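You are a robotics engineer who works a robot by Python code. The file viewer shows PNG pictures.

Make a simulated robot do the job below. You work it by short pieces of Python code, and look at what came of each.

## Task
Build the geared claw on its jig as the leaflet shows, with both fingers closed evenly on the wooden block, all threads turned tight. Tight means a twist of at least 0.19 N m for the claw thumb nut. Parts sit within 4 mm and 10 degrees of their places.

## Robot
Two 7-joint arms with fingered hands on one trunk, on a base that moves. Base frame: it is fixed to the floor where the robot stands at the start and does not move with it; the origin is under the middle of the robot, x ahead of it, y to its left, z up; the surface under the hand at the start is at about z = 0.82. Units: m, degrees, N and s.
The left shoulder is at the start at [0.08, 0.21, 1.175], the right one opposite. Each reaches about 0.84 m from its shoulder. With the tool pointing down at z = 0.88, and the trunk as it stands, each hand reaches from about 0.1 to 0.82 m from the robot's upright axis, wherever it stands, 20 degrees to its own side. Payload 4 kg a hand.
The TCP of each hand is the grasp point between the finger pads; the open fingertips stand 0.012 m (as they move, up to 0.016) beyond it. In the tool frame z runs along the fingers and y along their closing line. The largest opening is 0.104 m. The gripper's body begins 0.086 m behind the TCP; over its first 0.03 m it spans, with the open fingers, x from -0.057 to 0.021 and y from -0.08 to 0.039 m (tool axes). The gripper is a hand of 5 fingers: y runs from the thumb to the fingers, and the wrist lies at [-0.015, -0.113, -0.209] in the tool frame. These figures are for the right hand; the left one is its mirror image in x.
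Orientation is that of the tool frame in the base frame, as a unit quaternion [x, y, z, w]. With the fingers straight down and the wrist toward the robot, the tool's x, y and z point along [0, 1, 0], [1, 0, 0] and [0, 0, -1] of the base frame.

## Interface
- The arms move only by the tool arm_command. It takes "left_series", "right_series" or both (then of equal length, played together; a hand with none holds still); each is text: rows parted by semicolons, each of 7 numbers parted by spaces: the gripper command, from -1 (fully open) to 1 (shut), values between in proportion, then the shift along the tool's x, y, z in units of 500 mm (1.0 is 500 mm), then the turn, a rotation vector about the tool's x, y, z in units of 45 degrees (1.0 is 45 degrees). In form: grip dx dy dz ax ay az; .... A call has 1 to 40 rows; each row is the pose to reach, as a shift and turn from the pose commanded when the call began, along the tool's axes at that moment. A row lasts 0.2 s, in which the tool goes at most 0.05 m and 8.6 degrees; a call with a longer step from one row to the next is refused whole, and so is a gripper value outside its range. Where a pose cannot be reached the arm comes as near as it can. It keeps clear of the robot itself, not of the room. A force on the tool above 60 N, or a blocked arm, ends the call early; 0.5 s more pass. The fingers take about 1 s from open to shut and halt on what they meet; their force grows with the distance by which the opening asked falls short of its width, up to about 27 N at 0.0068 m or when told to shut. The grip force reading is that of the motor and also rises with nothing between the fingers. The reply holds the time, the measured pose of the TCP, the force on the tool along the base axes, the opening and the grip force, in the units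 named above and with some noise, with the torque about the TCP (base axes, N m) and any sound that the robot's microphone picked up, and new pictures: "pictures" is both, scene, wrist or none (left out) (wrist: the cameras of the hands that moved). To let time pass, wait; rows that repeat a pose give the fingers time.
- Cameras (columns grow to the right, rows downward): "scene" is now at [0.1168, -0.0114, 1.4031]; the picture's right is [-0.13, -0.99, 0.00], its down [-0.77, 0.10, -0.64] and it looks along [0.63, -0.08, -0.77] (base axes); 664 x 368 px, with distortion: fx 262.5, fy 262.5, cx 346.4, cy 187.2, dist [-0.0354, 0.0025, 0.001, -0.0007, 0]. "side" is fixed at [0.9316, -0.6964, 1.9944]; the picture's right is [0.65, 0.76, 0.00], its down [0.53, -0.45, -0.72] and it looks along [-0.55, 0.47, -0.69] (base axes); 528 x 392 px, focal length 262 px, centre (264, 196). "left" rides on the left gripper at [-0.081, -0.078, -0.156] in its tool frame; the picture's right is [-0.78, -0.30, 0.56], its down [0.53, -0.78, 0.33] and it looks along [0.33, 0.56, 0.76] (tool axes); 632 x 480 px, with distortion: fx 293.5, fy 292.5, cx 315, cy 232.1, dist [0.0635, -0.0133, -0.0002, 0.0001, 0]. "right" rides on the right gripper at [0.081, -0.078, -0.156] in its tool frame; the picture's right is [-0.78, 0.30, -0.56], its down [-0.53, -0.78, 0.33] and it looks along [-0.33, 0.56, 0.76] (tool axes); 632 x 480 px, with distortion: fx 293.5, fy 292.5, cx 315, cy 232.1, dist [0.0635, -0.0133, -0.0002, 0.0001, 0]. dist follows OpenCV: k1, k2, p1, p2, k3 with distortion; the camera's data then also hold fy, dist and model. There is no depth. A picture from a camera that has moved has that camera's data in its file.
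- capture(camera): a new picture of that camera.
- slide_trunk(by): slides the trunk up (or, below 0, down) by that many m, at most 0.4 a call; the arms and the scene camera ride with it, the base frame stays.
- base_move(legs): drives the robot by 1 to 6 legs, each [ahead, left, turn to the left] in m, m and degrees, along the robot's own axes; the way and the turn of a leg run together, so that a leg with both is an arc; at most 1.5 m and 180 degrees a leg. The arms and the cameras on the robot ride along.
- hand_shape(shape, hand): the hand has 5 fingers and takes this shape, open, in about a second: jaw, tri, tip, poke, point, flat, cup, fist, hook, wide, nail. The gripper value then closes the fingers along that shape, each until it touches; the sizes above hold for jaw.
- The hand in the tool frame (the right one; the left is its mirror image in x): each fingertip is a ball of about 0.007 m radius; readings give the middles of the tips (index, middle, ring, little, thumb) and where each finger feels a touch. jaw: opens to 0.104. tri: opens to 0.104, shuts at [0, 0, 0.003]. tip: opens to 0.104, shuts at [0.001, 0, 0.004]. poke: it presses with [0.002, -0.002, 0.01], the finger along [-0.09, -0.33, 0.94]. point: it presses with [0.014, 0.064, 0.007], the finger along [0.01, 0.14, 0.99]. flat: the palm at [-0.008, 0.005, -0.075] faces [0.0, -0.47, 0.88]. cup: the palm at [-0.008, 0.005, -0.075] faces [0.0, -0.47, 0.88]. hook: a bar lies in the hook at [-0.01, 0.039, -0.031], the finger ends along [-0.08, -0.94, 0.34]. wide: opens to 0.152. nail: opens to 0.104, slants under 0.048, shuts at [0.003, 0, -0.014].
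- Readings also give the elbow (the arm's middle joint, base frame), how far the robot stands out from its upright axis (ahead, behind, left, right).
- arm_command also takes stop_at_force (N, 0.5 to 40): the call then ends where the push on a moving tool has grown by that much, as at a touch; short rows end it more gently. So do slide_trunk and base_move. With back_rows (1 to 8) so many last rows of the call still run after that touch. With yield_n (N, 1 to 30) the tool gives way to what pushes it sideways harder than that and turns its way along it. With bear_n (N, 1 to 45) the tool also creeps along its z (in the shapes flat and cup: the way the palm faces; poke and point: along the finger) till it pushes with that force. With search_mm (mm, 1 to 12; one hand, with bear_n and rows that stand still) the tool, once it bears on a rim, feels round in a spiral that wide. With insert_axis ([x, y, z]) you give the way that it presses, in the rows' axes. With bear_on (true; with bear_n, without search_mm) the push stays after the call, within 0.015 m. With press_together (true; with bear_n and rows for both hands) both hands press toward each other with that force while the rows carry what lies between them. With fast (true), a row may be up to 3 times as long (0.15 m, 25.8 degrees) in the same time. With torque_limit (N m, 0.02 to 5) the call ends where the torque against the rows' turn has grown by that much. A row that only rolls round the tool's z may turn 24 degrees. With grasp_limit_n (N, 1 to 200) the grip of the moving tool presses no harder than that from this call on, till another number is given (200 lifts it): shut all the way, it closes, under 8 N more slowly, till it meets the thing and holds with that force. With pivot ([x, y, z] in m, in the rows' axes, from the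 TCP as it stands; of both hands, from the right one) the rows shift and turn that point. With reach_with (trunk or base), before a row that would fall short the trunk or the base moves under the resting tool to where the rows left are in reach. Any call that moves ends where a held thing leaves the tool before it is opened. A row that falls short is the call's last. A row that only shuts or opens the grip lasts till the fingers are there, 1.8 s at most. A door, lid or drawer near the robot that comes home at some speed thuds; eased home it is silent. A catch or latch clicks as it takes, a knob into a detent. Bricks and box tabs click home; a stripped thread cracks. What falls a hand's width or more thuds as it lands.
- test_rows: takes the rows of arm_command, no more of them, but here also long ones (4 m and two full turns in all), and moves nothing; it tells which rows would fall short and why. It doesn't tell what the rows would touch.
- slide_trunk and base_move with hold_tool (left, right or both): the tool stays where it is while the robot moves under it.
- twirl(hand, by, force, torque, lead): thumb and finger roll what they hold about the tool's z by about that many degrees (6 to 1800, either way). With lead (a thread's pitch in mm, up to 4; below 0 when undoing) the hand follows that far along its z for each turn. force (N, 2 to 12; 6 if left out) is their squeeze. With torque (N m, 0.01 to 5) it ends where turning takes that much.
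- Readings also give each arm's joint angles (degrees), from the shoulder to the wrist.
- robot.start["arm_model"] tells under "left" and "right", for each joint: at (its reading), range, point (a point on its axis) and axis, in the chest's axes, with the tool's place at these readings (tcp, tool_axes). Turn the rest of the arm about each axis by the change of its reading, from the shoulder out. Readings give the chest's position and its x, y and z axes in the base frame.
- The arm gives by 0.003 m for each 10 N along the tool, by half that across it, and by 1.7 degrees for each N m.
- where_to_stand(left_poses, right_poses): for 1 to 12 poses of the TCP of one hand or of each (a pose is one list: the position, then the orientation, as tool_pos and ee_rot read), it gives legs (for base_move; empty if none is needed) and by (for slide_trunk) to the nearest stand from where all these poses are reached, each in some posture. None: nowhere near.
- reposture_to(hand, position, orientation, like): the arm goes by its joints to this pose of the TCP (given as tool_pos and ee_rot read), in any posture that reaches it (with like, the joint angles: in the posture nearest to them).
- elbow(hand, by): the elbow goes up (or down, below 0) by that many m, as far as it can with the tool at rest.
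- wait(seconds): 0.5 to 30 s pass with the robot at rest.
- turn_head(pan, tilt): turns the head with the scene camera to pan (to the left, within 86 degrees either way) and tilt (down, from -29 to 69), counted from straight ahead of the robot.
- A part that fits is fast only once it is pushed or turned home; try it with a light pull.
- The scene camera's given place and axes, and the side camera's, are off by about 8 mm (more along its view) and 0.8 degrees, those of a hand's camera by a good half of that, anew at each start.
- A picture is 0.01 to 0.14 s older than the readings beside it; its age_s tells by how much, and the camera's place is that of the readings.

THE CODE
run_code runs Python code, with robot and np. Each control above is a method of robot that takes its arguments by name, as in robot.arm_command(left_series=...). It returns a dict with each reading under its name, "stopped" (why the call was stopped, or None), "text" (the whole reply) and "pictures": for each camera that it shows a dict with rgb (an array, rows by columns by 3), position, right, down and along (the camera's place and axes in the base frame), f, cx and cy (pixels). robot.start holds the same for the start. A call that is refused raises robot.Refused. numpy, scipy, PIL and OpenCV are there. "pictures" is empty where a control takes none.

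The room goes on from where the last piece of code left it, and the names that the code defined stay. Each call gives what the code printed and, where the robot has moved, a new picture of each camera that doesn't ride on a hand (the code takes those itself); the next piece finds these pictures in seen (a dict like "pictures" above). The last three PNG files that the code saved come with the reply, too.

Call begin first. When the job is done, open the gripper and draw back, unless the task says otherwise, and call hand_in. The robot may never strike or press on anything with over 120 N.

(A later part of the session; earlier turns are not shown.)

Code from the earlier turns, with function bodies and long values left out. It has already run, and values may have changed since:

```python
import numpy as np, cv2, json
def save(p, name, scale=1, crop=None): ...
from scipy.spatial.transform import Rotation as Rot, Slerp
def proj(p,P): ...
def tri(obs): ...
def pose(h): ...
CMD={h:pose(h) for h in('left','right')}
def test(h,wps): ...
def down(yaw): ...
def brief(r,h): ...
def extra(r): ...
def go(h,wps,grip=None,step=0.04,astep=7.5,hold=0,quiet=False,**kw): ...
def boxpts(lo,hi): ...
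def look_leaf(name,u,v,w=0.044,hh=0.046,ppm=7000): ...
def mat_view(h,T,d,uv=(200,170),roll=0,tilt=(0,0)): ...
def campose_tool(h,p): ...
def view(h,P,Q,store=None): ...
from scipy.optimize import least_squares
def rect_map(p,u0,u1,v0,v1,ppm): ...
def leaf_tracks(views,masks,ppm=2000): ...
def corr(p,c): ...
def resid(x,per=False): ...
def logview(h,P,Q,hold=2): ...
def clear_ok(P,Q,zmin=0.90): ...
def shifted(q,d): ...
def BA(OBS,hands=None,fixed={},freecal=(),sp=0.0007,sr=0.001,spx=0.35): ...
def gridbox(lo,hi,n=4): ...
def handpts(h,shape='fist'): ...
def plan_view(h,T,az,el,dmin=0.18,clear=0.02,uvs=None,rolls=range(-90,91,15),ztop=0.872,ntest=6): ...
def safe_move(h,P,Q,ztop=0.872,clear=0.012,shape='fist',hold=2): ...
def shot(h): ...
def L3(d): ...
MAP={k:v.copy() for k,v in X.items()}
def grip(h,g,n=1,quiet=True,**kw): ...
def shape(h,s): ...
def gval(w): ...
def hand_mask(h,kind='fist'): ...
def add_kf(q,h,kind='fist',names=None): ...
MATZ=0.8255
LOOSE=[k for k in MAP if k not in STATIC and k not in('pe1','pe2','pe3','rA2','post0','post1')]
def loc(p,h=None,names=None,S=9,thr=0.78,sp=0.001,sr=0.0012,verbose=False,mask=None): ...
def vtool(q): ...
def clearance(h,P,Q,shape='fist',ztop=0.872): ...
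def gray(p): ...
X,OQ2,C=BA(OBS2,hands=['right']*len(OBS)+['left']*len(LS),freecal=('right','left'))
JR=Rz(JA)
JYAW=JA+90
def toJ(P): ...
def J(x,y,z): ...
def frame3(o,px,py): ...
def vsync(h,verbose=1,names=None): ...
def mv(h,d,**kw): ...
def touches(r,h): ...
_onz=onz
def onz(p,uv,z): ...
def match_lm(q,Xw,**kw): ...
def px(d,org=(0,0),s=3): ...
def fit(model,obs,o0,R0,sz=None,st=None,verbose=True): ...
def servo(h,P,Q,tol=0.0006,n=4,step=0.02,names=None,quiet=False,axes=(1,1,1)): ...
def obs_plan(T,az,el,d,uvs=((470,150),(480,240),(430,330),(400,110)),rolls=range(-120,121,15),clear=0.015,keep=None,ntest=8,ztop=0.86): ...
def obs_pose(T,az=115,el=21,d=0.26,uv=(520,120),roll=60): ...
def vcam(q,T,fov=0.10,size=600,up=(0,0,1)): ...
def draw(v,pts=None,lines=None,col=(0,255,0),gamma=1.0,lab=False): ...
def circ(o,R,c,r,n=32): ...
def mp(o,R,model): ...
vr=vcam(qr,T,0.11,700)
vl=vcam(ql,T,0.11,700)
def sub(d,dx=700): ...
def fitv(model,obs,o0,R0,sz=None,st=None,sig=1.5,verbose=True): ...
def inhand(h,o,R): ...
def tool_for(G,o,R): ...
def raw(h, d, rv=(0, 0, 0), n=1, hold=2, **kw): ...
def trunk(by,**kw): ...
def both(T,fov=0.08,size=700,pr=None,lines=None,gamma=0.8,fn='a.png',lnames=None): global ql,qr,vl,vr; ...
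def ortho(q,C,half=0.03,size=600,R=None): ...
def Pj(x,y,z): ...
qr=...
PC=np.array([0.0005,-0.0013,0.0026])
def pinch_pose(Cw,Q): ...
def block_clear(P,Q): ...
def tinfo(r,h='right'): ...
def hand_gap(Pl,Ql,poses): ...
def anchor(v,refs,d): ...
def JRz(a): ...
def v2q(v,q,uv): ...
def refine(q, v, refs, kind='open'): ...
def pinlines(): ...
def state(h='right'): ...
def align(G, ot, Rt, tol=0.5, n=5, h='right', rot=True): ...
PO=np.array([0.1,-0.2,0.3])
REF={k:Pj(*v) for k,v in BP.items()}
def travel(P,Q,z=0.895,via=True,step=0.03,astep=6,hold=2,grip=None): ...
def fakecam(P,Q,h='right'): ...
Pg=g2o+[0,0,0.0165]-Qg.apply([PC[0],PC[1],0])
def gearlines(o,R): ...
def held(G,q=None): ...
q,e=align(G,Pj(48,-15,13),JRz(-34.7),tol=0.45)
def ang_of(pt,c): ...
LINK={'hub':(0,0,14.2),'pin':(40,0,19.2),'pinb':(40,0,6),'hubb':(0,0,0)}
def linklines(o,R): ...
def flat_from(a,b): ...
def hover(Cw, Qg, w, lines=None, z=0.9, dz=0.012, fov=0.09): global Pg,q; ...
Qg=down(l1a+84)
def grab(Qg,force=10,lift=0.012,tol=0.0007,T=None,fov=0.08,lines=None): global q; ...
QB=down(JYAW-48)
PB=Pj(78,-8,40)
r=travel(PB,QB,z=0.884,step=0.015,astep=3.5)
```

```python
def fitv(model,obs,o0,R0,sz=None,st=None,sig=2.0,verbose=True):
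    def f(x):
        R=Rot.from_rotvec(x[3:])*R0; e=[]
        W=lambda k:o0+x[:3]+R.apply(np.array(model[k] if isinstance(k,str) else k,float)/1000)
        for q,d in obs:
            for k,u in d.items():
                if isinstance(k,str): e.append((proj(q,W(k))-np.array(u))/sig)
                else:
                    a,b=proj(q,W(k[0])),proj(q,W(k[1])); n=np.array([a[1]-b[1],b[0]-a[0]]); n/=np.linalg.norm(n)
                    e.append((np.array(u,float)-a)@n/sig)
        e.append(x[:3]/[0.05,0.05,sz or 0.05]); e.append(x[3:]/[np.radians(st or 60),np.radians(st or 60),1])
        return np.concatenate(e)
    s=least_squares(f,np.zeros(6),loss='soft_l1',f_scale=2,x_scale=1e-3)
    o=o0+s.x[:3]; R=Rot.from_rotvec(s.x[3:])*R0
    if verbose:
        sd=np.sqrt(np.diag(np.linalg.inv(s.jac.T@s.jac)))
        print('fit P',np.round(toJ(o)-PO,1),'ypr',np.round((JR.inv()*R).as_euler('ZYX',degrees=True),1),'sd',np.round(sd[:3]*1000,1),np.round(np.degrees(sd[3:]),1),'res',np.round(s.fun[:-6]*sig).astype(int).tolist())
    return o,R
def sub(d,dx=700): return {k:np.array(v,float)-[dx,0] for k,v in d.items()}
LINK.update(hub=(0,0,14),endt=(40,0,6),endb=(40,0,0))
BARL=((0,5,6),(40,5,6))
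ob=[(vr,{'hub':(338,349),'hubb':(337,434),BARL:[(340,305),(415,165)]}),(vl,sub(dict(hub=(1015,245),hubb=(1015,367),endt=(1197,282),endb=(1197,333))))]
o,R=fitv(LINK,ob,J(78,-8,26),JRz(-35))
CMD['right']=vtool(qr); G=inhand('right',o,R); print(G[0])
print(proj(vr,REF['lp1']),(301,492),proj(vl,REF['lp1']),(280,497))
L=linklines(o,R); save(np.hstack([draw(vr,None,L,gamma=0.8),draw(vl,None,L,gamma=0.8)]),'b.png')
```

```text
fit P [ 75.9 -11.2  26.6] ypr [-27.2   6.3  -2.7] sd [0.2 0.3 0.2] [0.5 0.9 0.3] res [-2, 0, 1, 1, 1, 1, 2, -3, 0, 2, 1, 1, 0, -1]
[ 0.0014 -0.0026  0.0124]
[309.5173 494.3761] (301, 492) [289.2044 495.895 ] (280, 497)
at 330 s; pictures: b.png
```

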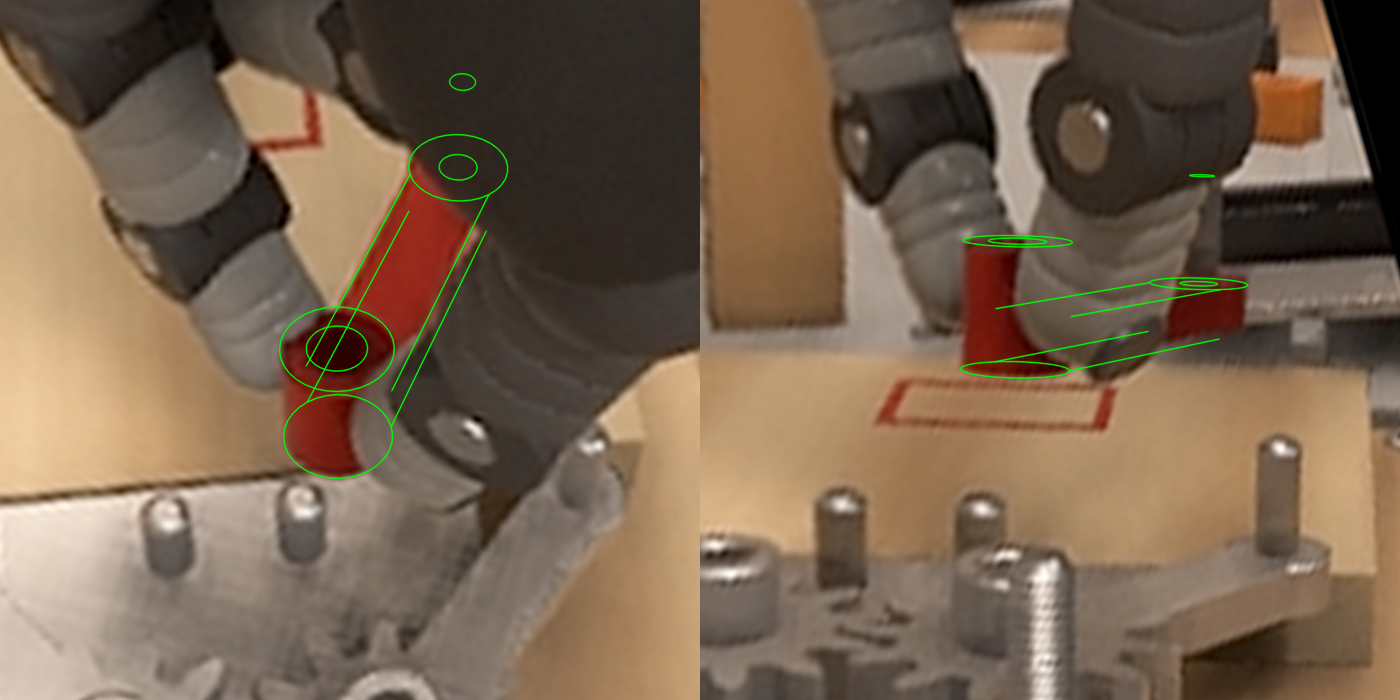

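```python
tgt=Pj(78.1,-7.05,0)
q,e=align(G,tgt+[0,0,0.0145],JRz(-31),tol=0.6)
both(J(86,-12,16),0.065); o,R=held(G); L=linklines(o,R)+[circ(tgt,JR,(0,0,11.2),2)]
save(np.hstack([draw(vr,None,L,gamma=0.8),draw(vl,None,L,gamma=0.8)]),'a.png')
```

```text
align [-2.2 -4.1 12.1] [0.7 6.8 3.9] 22
  align [ 0.7  1.1 -0.4] [ 0.2 -0.1 -0.5] 21
  align [-0.3  0.5 -0.9] [ 0.2 -0.1 -0.5] 21
  align [-0.7 -0.5  0.2] [ 0.2 -0.  -0.4] 21
  align [ 0.6  0.2 -0.5] [ 0.3 -0.1 -0.4] 21
  align [-0.7  0.4  0.5] [ 0.2 -0.1 -0.5] 21
right n=21 med=0.27 d=[ 1.4 -1.4 -0.4] [-0.12 -0.02 -0.05] 
left n=22 med=0.16 d=[ 1.3 -0.4 -0.2] [0.13 0.02 0.06] 
tool J [78.9 -6.2 27.8]
at 334 s; pictures: scene, side, a.png
```

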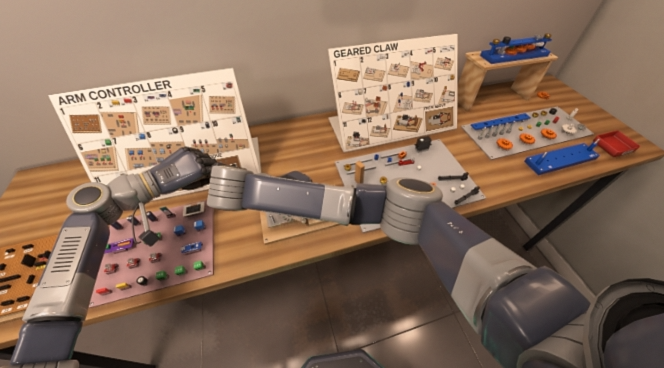

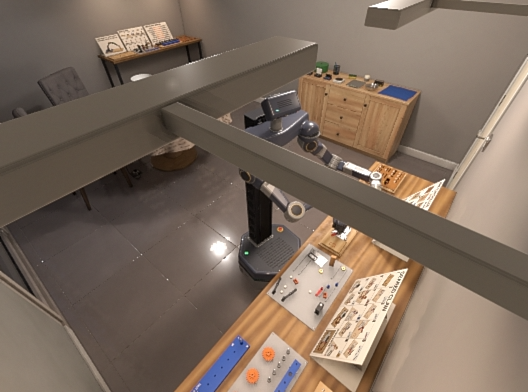

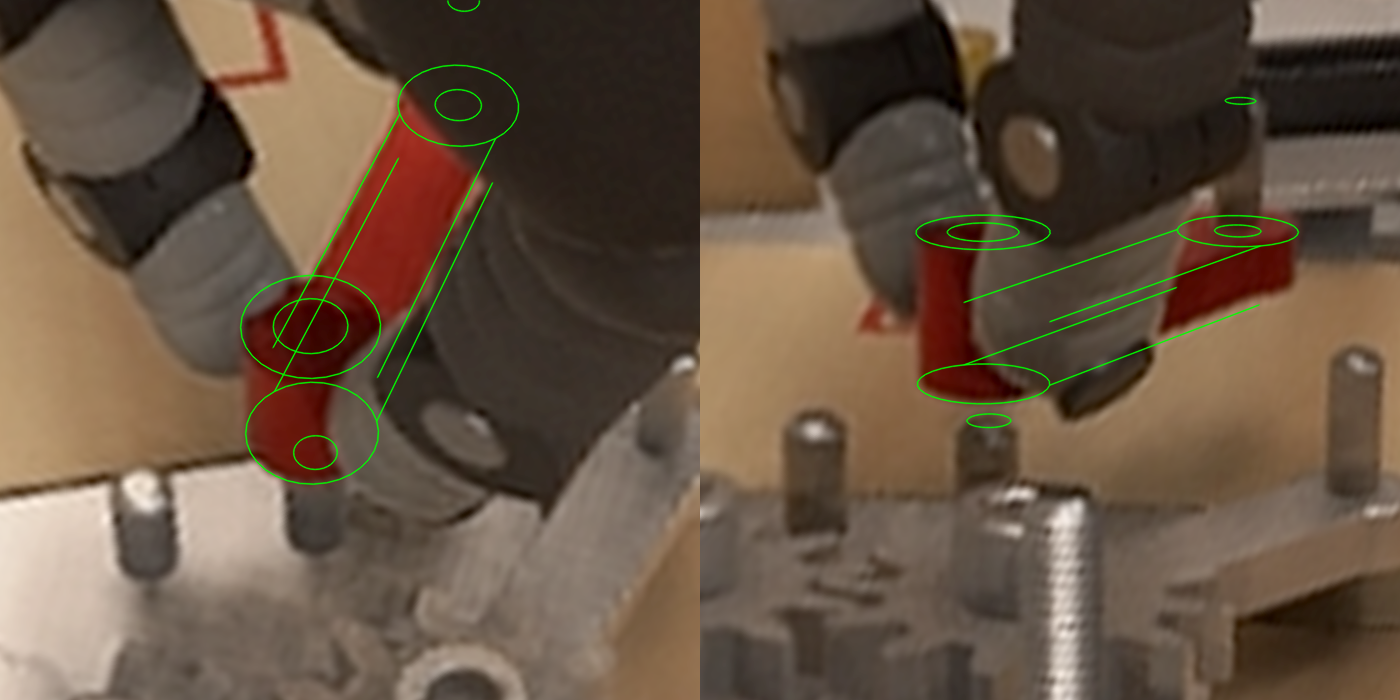

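```python
def lower(G,dz,force=2,corr_=(0,0),stepmm=0.8):
    r=raw('right',JR.apply([corr_[0],corr_[1],-dz])/1000,n=min(38,max(1,int(np.ceil(dz/stepmm)))),hold=0,stop_at_force=force)
    q,(Pv,Qv)=state(); CMD['right']=(Pv,Qv); t=toJ(Pv+Qv.apply(G[0]))-PO
    print('stop' if r['stopped'] else 'free','F(jig)',np.round(JR.inv().apply(r['right_force']),1),'part at',np.round(t,1),tinfo(r),[e for e in extra(r) if 'joints allow' not in e and 'stopped in' not in e])
    return r,t
raw('right',JR.apply([0.3,-0.2,-2])/1000,n=2)
r,t=lower(G,13)
both(J(86,-12,10),0.065)
```

```text
stop F(jig) [ 0.7  0.5 -0.4] part at [77.9 -7.7  2.6] open 9.5 gf 3.4 tips [[1.2, 10.4, 4.3], [-7.8, -3.8, -55.1], [-0.2, -13.4, 2.2]] touch ['right_touch: [[0.0013, 0.0053, 0.005], -, -, -, [0.0003, -0.0063, 0.0029]]'] []
right n=22 med=0.22 d=[-0.3 -1.  -0.9] [-0.02 -0.02 -0.08] 
left n=21 med=0.14 d=[ 1.1 -0.3  0.1] [0.12 0.06 0.07] 
tool J [79.4 -7.2 15.5]
at 339 s; pictures: scene, side, a.png
```

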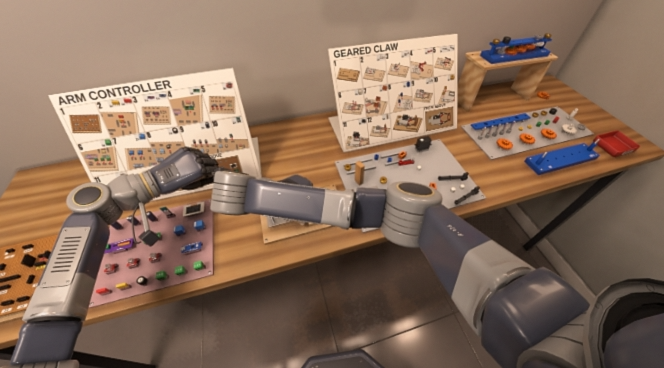

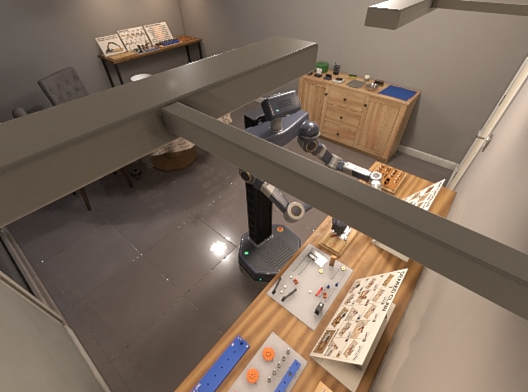

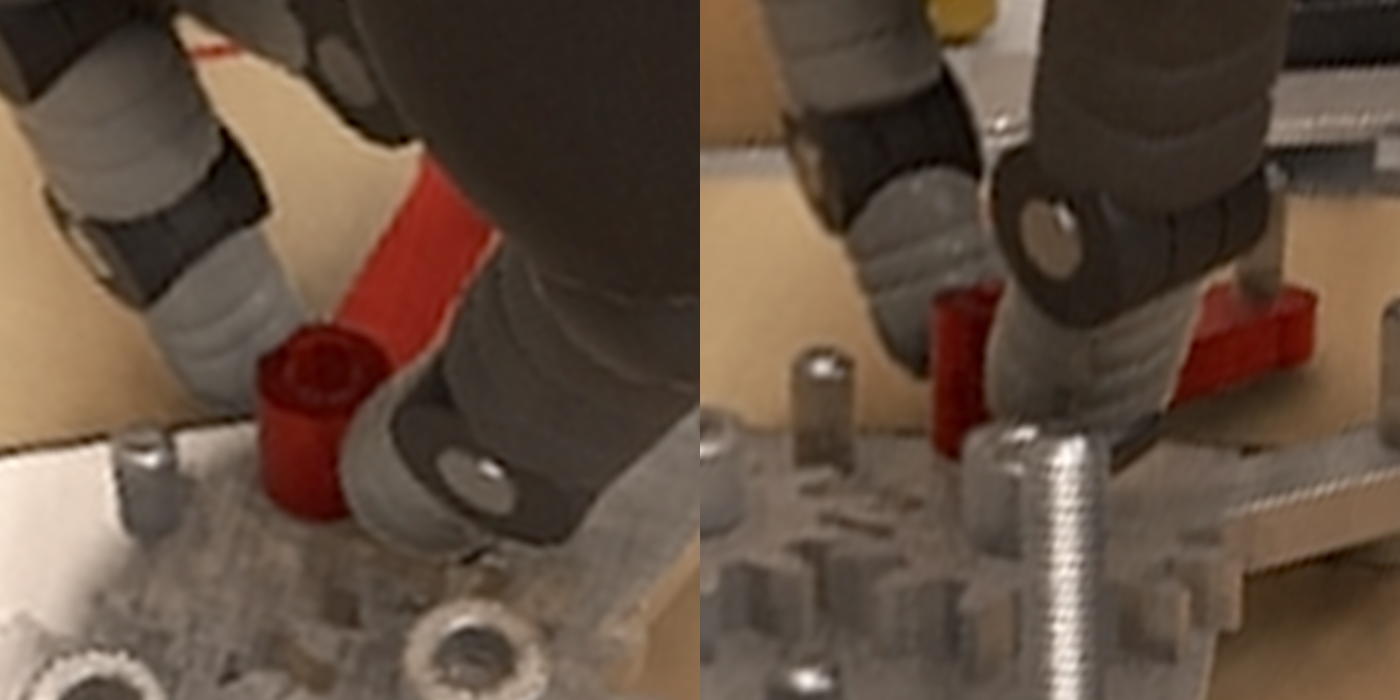

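```python
def release(w,up=0.035,pre=0.0):
    if pre: raw('right',np.array([0,0,pre]),n=1,hold=1)
    r=grip('right',gval(w),2); print(tinfo(r),r['right_mean force'])
    r=raw('right',np.array([0,0,0.006]),n=4,hold=0); r=raw('right',np.array([0,0,up-0.006]),n=4,hold=1)
    CMD['right']=pose('right')
def overview(T=(75,0,8),fov=0.12,lines=None,at=(145,-10,60),yaw=20):
    go('right',[(Pj(*at),down(JYAW+yaw))],hold=2,quiet=True,step=0.025,astep=5)
    both(J(*T),fov,lines=lines); CMD['right']=vtool(qr)
release(0.018,pre=0.0007)
overview()
```

```text
open 16.6 gf 0.0 tips [[0.2, 13.7, 4.5], [-8.2, -2.4, -53.7], [-0.3, -17.1, 2.0]] touch ['right_touch: [-, -, -, -, [0.0026, -0.0207, 0.0087]]'] [0.18, -0.31, 0.23]
right n=12 med=0.35 d=[ 0.4  1.3 -1.6] [ 0.07 -0.07 -0.08] 
left n=23 med=0.14 d=[ 0.9 -0.4 -0. ] [0.15 0.02 0.08] 
tool J [144.2 -11.7  60.4]
at 346 s; pictures: scene, side, a.png
```

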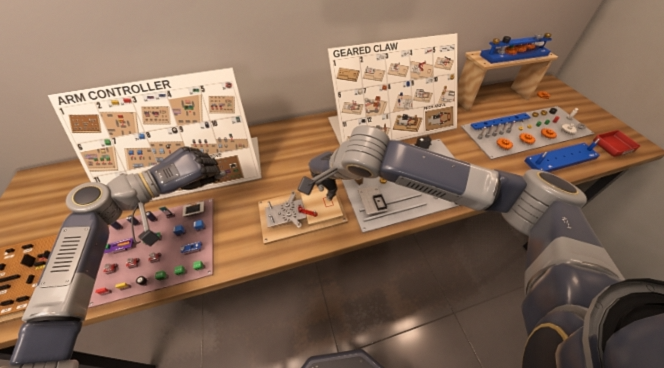

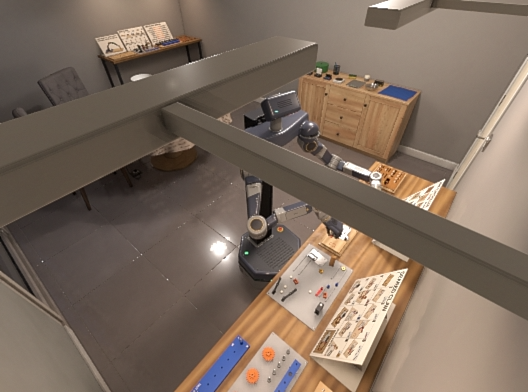

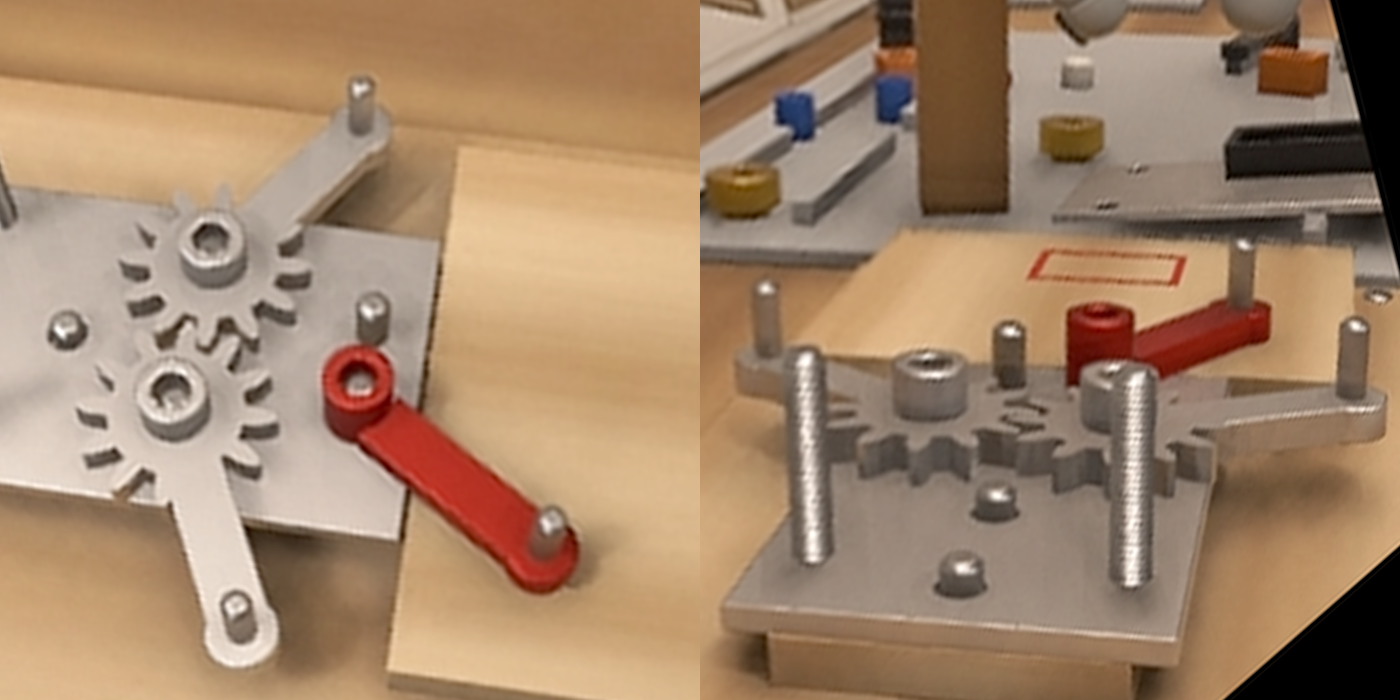

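```python
def t3(*ob): 
    X_,e=tri([(OQ2[j],(np.array(v)+.5)/3-.5) for j,v in ob]); return X_,np.round(np.abs(e).max(),1)
for n,ob in dict(c0=[(3,(383,590)),(2,(660,87)),(5,(995,423))],c3=[(3,(372,615)),(2,(648,108)),(5,(987,438))],c1=[(3,(735,765)),(2,(947,341)),(0,(195,577))],c2=[(3,(724,783)),(2,(935,356)),(0,(182,598))],
   d0=[(3,(469,463)),(5,(1055,326)),(4,(852,725))],d3=[(3,(458,485)),(5,(1047,341)),(4,(847,741))],d1=[(3,(794,655)),(0,(297,437))],d2=[(3,(784,671)),(0,(284,459))],
   e1=[(3,(319,371)),(4,(762,671)),(5,(978,249))],e0=[(4,(395,463)),(6,(1085,478))],e3=[(4,(381,487)),(6,(1080,492))],g0=[(4,(302,597)),(5,(596,73)),(6,(1034,571))],g3=[(4,(288,620)),(5,(585,95)),(6,(1029,587))]).items():
    X_,e=t3(*ob); print(n,np.round(X_*1000,1),np.round(toJ(X_),1),e)
for k in ('l2h','l2p','sp1','sp2','nut2','pB0','pB1','pB2','pB3','nut1'): print(k,np.round(toJ(MAP[k]),1))
```

```text
c0 [652.2 -63.1 830.9] [355.7  96.8 -10.8] 0.7
c3 [646.7 -64.4 830.8] [356.1  91.2 -10.9] 0.9
c1 [ 666.8 -149.4  834.2] [443.2  96.7  -7.5] 0.7
c2 [ 661.8 -150.2  832.7] [443.2  91.6  -9. ] 0.8
d0 [685.4 -57.6 832.8] [355.9 130.5  -8.9] 0.4
d3 [680.5 -59.  832.8] [356.4 125.3  -8.9] 0.5
d1 [ 700.2 -143.3  835. ] [442.8 130.6  -6.7] 0.1
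d2 [ 695.3 -144.2  833.6] [442.9 125.6  -8.1] 0.1
e1 [680.8 -27.4 833. ] [325.3 131.   -8.7] 0.3
e0 [664.8  63.5 831.1] [233.  130.5 -10.6] 0.9
e3 [659.2  62.3 832.5] [233.3 124.7  -9.2] 0.0
g0 [631.3  57.8 832.1] [233.   96.5  -9.6] 0.6
g3 [626.   56.4 832.9] [233.5  91.   -8.8] 0.3
l2h [401.9  84.7  -1.8]
l2p [441.9  81.    2.8]
sp1 [340.3 128.9  -1. ]
sp2 [373.9 104.   -0.9]
nut2 [241.7 113.1  -3.2]
pB0 [408.3 115.1  -0.1]
pB1 [428.  125.2  -0.6]
pB2 [434.4 111.5  -0.7]
pB3 [414.7 101.8  -0.6]
nut1 [325.2  34.6  -3.8]
at 346 s; pictures: none, as the robot has not moved
```

```python
l2o,l2R,l2a=flat_from('l2h','l2p')
Qg=down(l2a+105); Cg=l2o+[0,0,0.0135]
hover(Cg,Qg,0.021,linklines(l2o,l2R),dz=0.012)
```

```text
right n=20 med=0.38 d=[ 0.5 -0.2  0.7] [ 0.05 -0.02 -0.05] 
  servo [-0.9 -1.7 -0.3] [-0.36  0.07 -0.44] n=19 med=0.35 d=[ 1.2 -1.1 -0.2] [-0.04 -0.03 -0.03]
  servo [0.4 0.8 0.2] [0.26 0.1  0.06] n=17 med=0.31 d=[ 0.9  0.2 -1. ] [0.06 0.05 0.01]
open 21.9 gf 0.1 tips [[-0.8, 17.2, 3.6], [-8.3, -2.8, -47.9], [0.6, -18.3, 2.0]] touch []
at 352 s; pictures: scene, side, a.png
```

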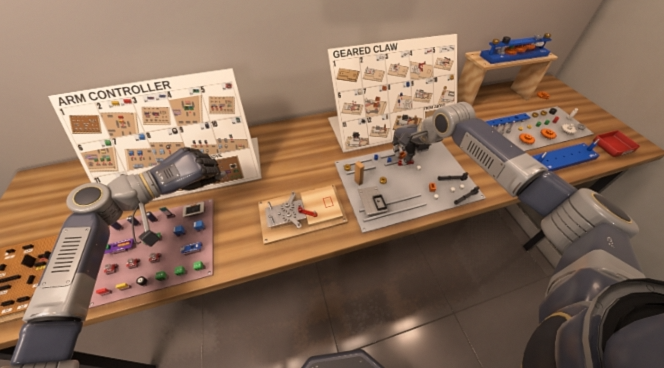

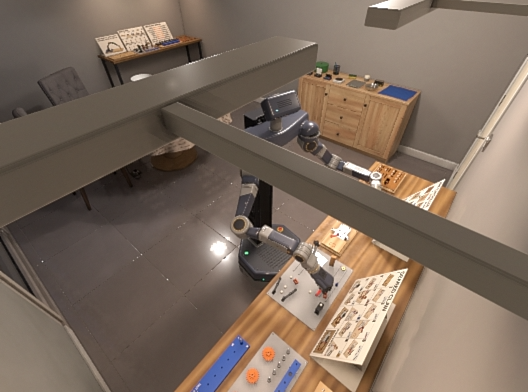

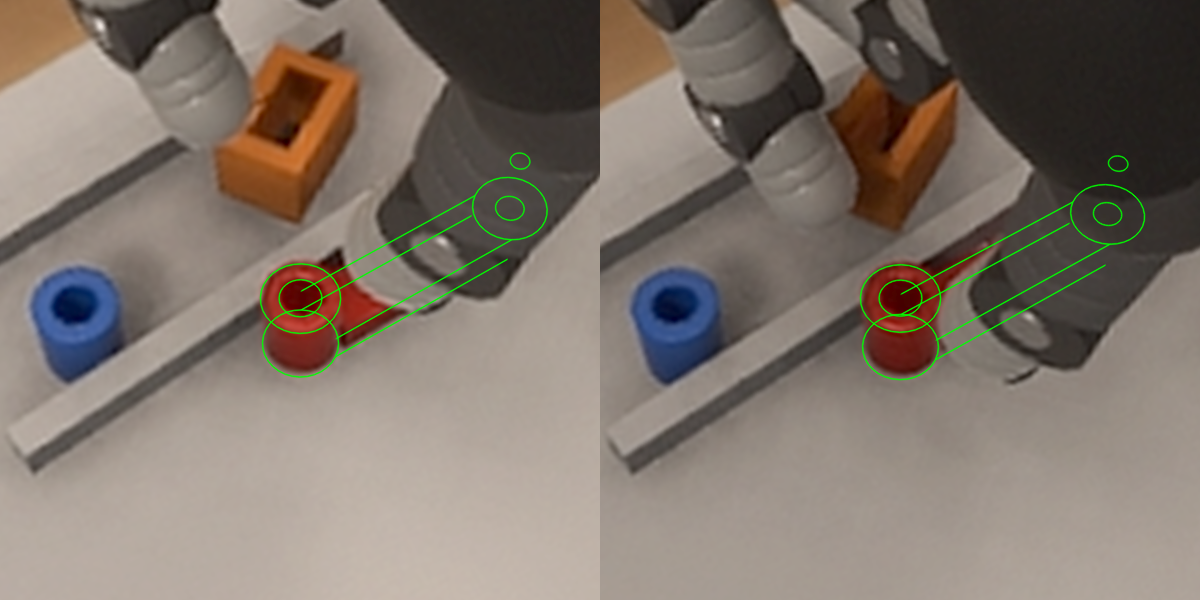

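```python
LOOSE.remove('l2h')
r=go('right',[(Pg-[0,0,0.001],Qg)],step=0.001,stop_at_force=1.5,quiet=True); print(tinfo(r))
q=vsync('right',verbose=0); print('off',np.round(Qg.inv().apply(CMD['right'][0]-Pg)*1000,1))
if touches(r,'right'): raw('right',np.array([0,0,0.0005]))
r=grip('right',1,3,grasp_limit_n=4); print(tinfo(r))
q=loc(shot('right')); i1=draw(vcam(q,Cg,0.08,600),gamma=0.8)
save(i1,'a.png')
```

```text
open 21.9 gf 0.2 tips [[-0.8, 17.2, 3.6], [-8.3, -2.8, -47.9], [0.6, -18.3, 2.0]] touch []
off [0.2 1.1 1.8]
open 10.1 gf 3.9 tips [[0.8, 11.6, 3.7], [-8.2, -2.9, -54.9], [0.1, -11.6, 3.0]] touch ['right_touch: [[0.001, 0.0092, 0.0066], -, -, -, [0.0013, -0.0046, 0.0041]]']
at 357 s; pictures: scene, side, a.png
```

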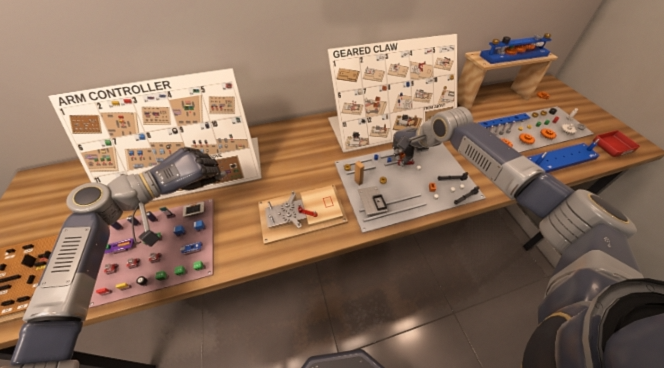

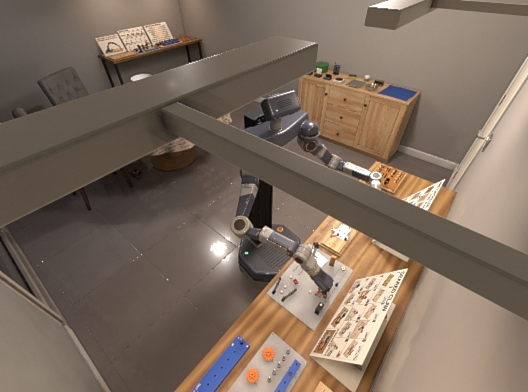

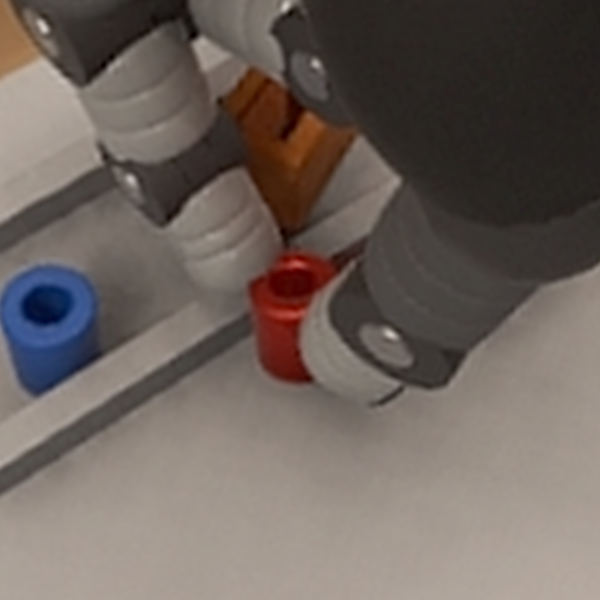

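```python
r=raw('right',np.array([0,0,0.003]),n=3); print(tinfo(r))
r=raw('right',JR.apply([0,-0.016,0.004]),n=8); print(tinfo(r))
q=vsync('right',verbose=0); T=CMD['right'][0]-[0,0,0.006]; i1=draw(vcam(q,T,0.08,600),gamma=0.8); print(CMD['right'][0])
save(i1,'a.png')
```

```text
open 9.8 gf 4.5 tips [[1.4, 12.6, 4.3], [-8.2, -2.9, -54.9], [0.1, -11.6, 3.0]] touch ['right_touch: [[0.0001, 0.0058, 0.0033], -, -, -, [0.001, -0.0044, 0.004]]']
open 9.9 gf 4.1 tips [[0.3, 11.6, 3.7], [-8.2, -2.9, -54.9], [0.1, -11.6, 3.0]] touch ['right_touch: [[-0.0001, 0.0062, 0.0031], -, -, -, [0.001, -0.0041, 0.0027]]']
[ 0.6349 -0.1132  0.8471]
at 360 s; pictures: scene, side, a.png
```

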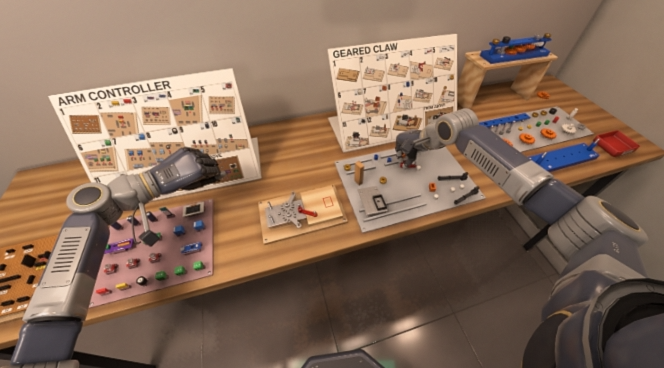

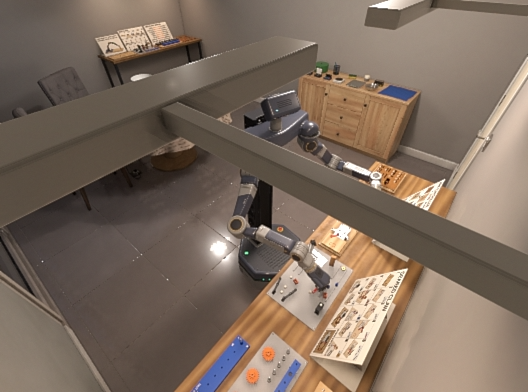

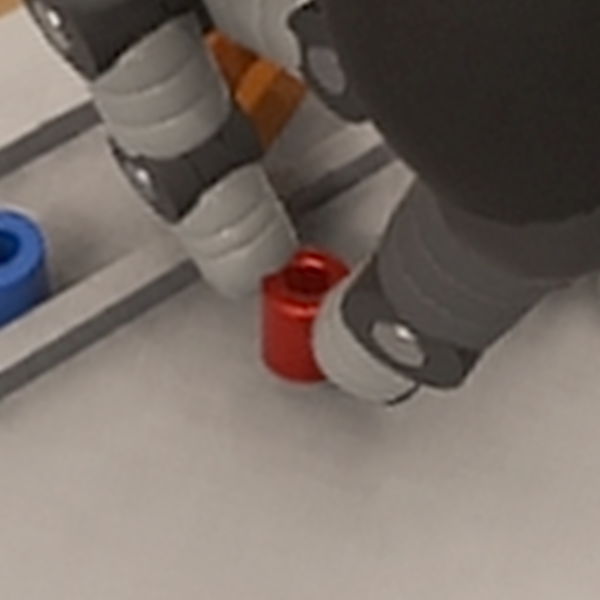

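```python
r=raw('right',JR.apply([0,-0.004,-0.001]),n=3)
r=raw('right',np.array([0,0,-0.009]),n=10,hold=0,stop_at_force=1.2); print(brief(r,'right'))
q=vsync('right',verbose=0); Cl=CMD['right'][0].copy(); print(Cl)
release(0.022,up=0.03)
go('right',[(Cl+JR.apply([0.045,-0.01,0.045]),down(15))],hold=2,quiet=True)
q=vsync('right'); v=vcam(q,Cl+JR.apply([0.018,0,-0.005]),0.08,600); save(draw(v,gamma=0.8),'a.png')
```

```text
t=363.6 stop=stopped in row 9 (right hand): the force on the tool changed by as much as was asked; the commanded pose now lies on the row's line, as far along as the tool got pos=[ 0.6295 -0.1145  0.8414] F=[-0.9, 0.8, 1.0] T=[-0.01, -0.01, -0.01] open=0.0078 gf=4.1
[ 0.6301 -0.1143  0.8417]
open 21.4 gf 0.0 tips [[0.1, 18.7, 3.9], [-9.3, -3.7, -49.5], [0.1, -19.3, 3.4]] touch [] [-0.07, -0.16, 0.36]
right n=27 med=0.45 d=[ 0.6 -1.8  0.8] [0.03 0.01 0.03]
at 369 s; pictures: scene, side, a.png
```

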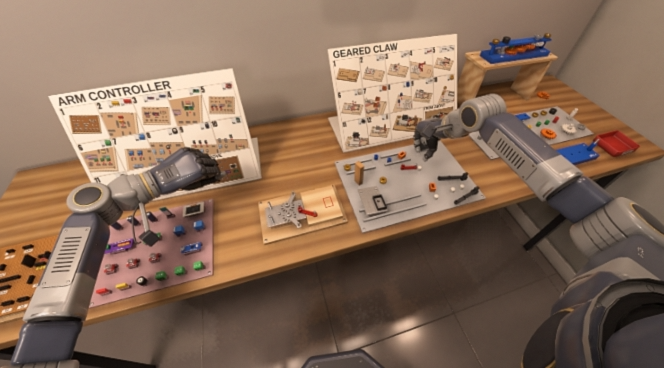

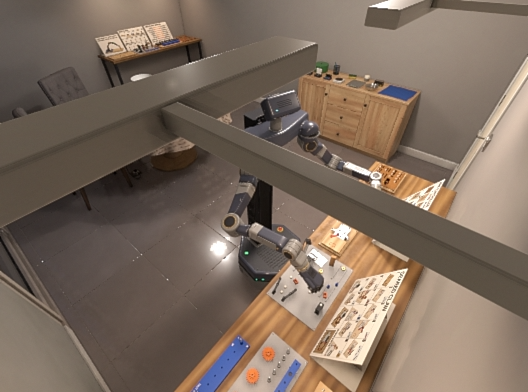

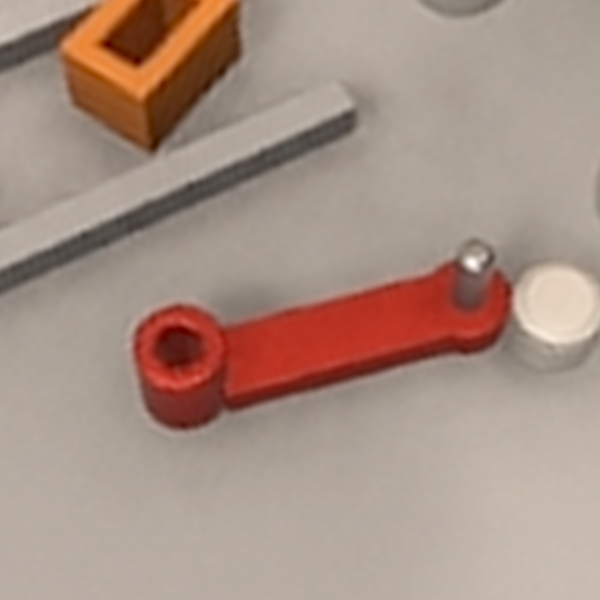

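```python
MAP['l2h']=_onz(v,(179,347),MATZ+0.0142); MAP['l2p']=_onz(v,(478,252),MATZ+0.0192); ca=_onz(v,(557,301),MAP['capA'][2]); print(ca-MAP['capA'])
LOOSE.remove('capA'); MAP['capA']=ca
l2o,l2R,l2a=flat_from('l2h','l2p'); print(l2o,l2a,np.linalg.norm((MAP['l2h']-MAP['l2p'])[:2]))
Qg=down(l2a+116); Cg=l2o+[0,0,0.0103]
PC[0]=0.0008
hover(Cg,Qg,0.022,linklines(l2o,l2R),z=0.875,dz=0.013)
grab(Qg,8)
```

```text
[-0.0003 -0.0022  0.    ]
[ 0.6301 -0.1145  0.8255] -92.21872700451854 0.04044388581489998
right n=18 med=0.34 d=[0.2 0.3 0. ] [ 0.01 -0.01  0.02] 
  servo [ 0.4 -1.  -1.6] [-0.03 -0.1   0.05] n=17 med=0.31 d=[ 0.9  0.5 -0.2] [ 0.15  0.06 -0.06]
  servo [ 0.4 -0.6  1.2] [-0.11 -0.08  0.01] n=17 med=0.43 d=[ 0.5  0.2 -0. ] [ 0.02  0.   -0.07]
  servo [ 0.5 -0.3 -0.3] [-0.13 -0.15  0.06] n=17 med=0.36 d=[ 0.4  0.5 -0. ] [-0.01 -0.03 -0.07]
open 21.4 gf 0.0 tips [[0.1, 18.7, 3.9], [-9.7, -5.0, -47.3], [0.1, -19.3, 3.4]] touch []
off [-0.4 -0.1 -0.3] []
open 6.3 gf 7.9 tips [[1.4, 11.1, 3.6], [-8.9, -3.4, -53.6], [-0.4, -10.1, 2.9]] touch ['right_touch: [[0.0011, 0.0058, 0.0045], -, -, -, [-0.0003, -0.0048, 0.0028]]']
open 6.2 gf 7.8 tips [[1.4, 11.1, 3.6], [-7.9, -2.3, -58.5], [-0.4, -10.1, 2.9]] touch ['right_touch: [[0.0011, 0.0056, 0.0043], -, -, -, [-0.0003, -0.0055, 0.0033]]'] [0.02, 0.17, 0.21]
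at 378 s; pictures: scene, side, a.png
```

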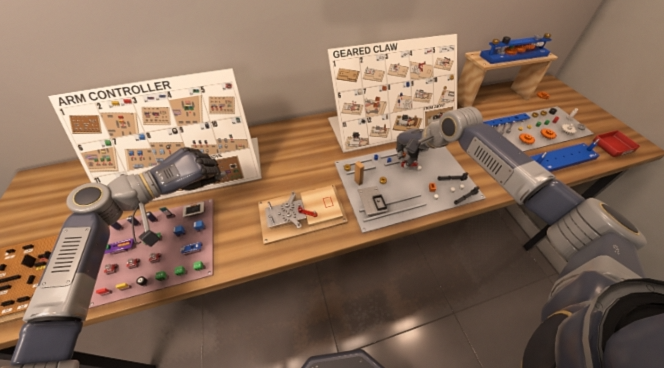

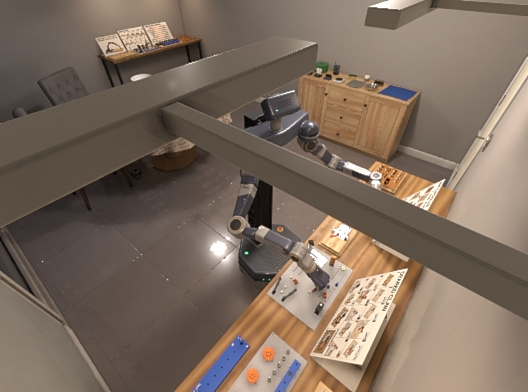

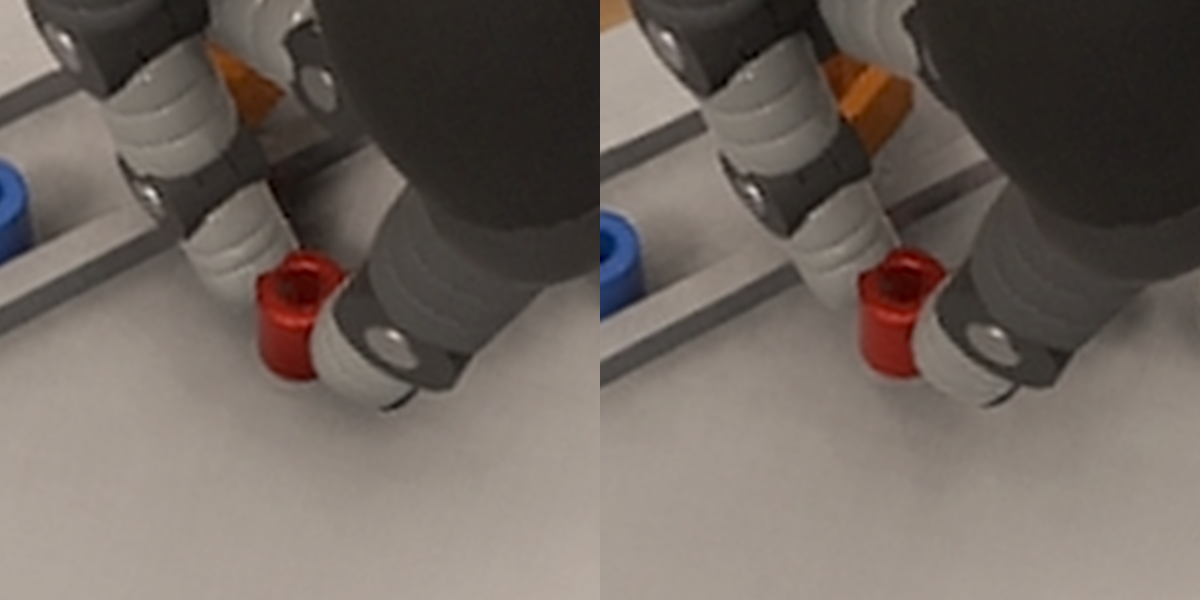

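```python
r=grip('right',1,2,grasp_limit_n=6)
QA=down(JYAW+66); PA=Pj(78,9,40)
def place_obs(T,poses,opts,mingap=0.035,ztop=0.858):
    for az,el,d in opts:
        Pl,Ql=obs_pose(T,az=az,el=el,d=d); g=hand_gap(Pl,Ql,poses); c=clearance('left',Pl,Ql,ztop=ztop)
        ok=g>mingap and c>0.015 and test('left',[(Pl,Ql)]).startswith('every'); print('obs',az,el,d,round(g,3),round(c,3),ok)
        if ok:
            CMD['left']=pose('left'); safe_move('left',Pl,Ql,ztop=ztop); return
    print('observer not moved')
place_obs(J(85,12,10),[(PA,QA),(Pj(78,9,14),QA)],[(150,20,0.25),(145,20,0.27),(135,20,0.27),(125,22,0.28)])
r=travel(PA,QA,z=0.884,step=0.015,astep=3.5); print(tinfo(r))
both(J(88,15,24),0.08)
```

```text
obs 150 20 0.25 0.027 0.035 False
obs 145 20 0.27 0.036 0.041 True
open 4.7 gf 6.3 tips [[1.2, 10.8, 3.3], [-7.9, -2.3, -58.5], [0.5, -11.2, 3.1]] touch ['right_touch: [[0.0003, 0.0056, 0.0045], -, -, -, [0.0005, -0.0062, 0.0046]]']
right n=6 med=0.17 d=[-1.   0.5 -1.5] [-0.01  0.01  0.  ] 
left n=5 med=0.18 d=[1.8 0.1 0.6] [-0.04 -0.03  0.06] 
tool J [76.2  5.6 41. ]
at 388 s; pictures: scene, side, a.png
```

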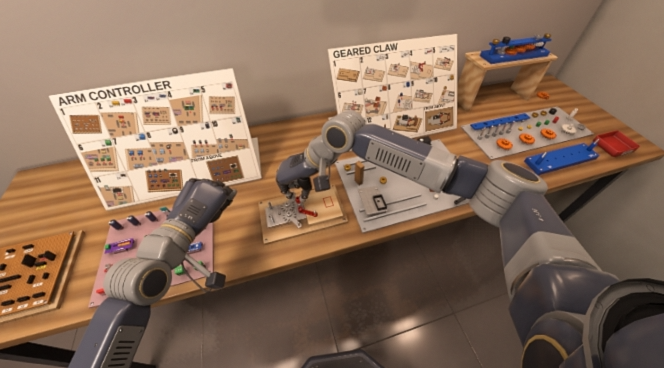

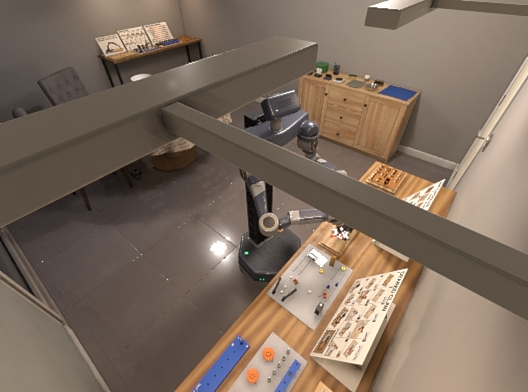

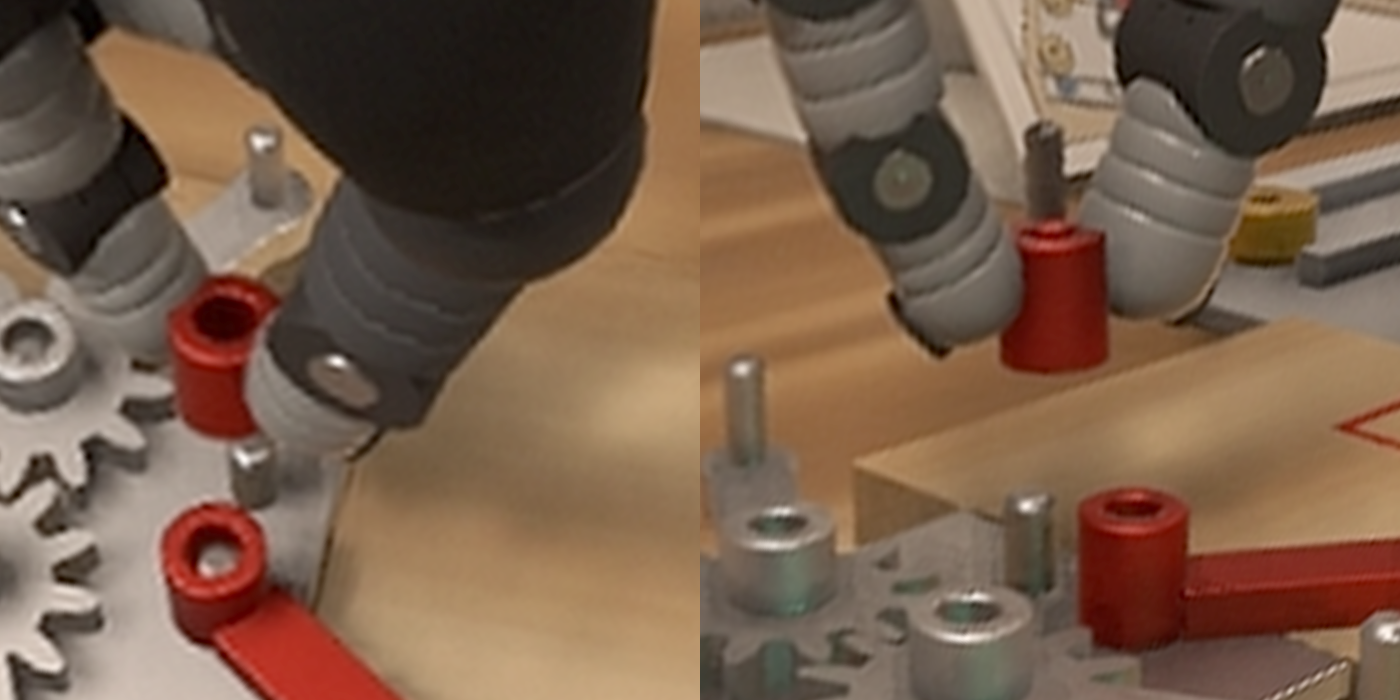

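```python
ob=[(vr,{'hub':(224,319),'hubb':(225,399)}),(vl,sub(dict(hub=(1055,238),hubb=(1054,360),pin=(1046,127),pinb=(1044,222))))]
o,R=fitv(LINK,ob,J(78,8,26),JRz(40))
CMD['right']=vtool(qr); G=inhand('right',o,R); print(G[0])
pt,e=tri([(vr,(253,452)),(vl,(329,498))]); print(toJ(pt)-PO,e)
hb,e=tri([(vr,(215,549)),(vl,(433,506))]); print(toJ(hb)-PO,e)
tgt=np.r_[pt[:2],Pj(0,0,0)[2]]
q,e=align(G,tgt+[0,0,0.0145],JRz(42),tol=0.6,n=3)
both(J(84,12,16),0.06); o,R=held(G); L=linklines(o,R)[:5]+[circ(tgt,JR,(0,0,11.2),2)]
save(np.hstack([draw(vr,None,L,gamma=0.8),draw(vl,None,L,gamma=0.8)]),'a.png')
```

```text
fit P [76.6  3.2 27.8] ypr [46.8  2.9  0.3] sd [0.2 0.2 0.2] [0.7 0.7 0.3] res [0, 3, 1, 0, -1, -4, -1, 2, -1, -6, 1, 6]
[ 0.0022 -0.0016  0.0129]
[77.6548  7.7546 10.3286] [array([-0.8, -2.6]), array([2.5, 1.6])]
[77.4256 -8.0028 14.1144] [array([-0.2, -0.8]), array([0.7, 0.5])]
  align [-1.1 -4.5 13.3] [-1.8  2.2  4.8] 6
  align [ 0.7 -1.2 -0.2] [-0.   0.1 -0. ] 9
  align [-0.8  0.2  0.2] [-0.1  0.1  0. ] 9
  align [-0.3  0.  -0.6] [-0.   0.2  0. ] 9
right n=9 med=0.16 d=[-0.   0.2 -0.9] [ 0.05 -0.01 -0.06] 
left n=4 med=0.14 d=[ 0.8 -0.   0.7] [-0.03 -0.05  0.12] 
tool J [76.7  9.8 27.1]
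at 390 s; pictures: scene, side, a.png
```

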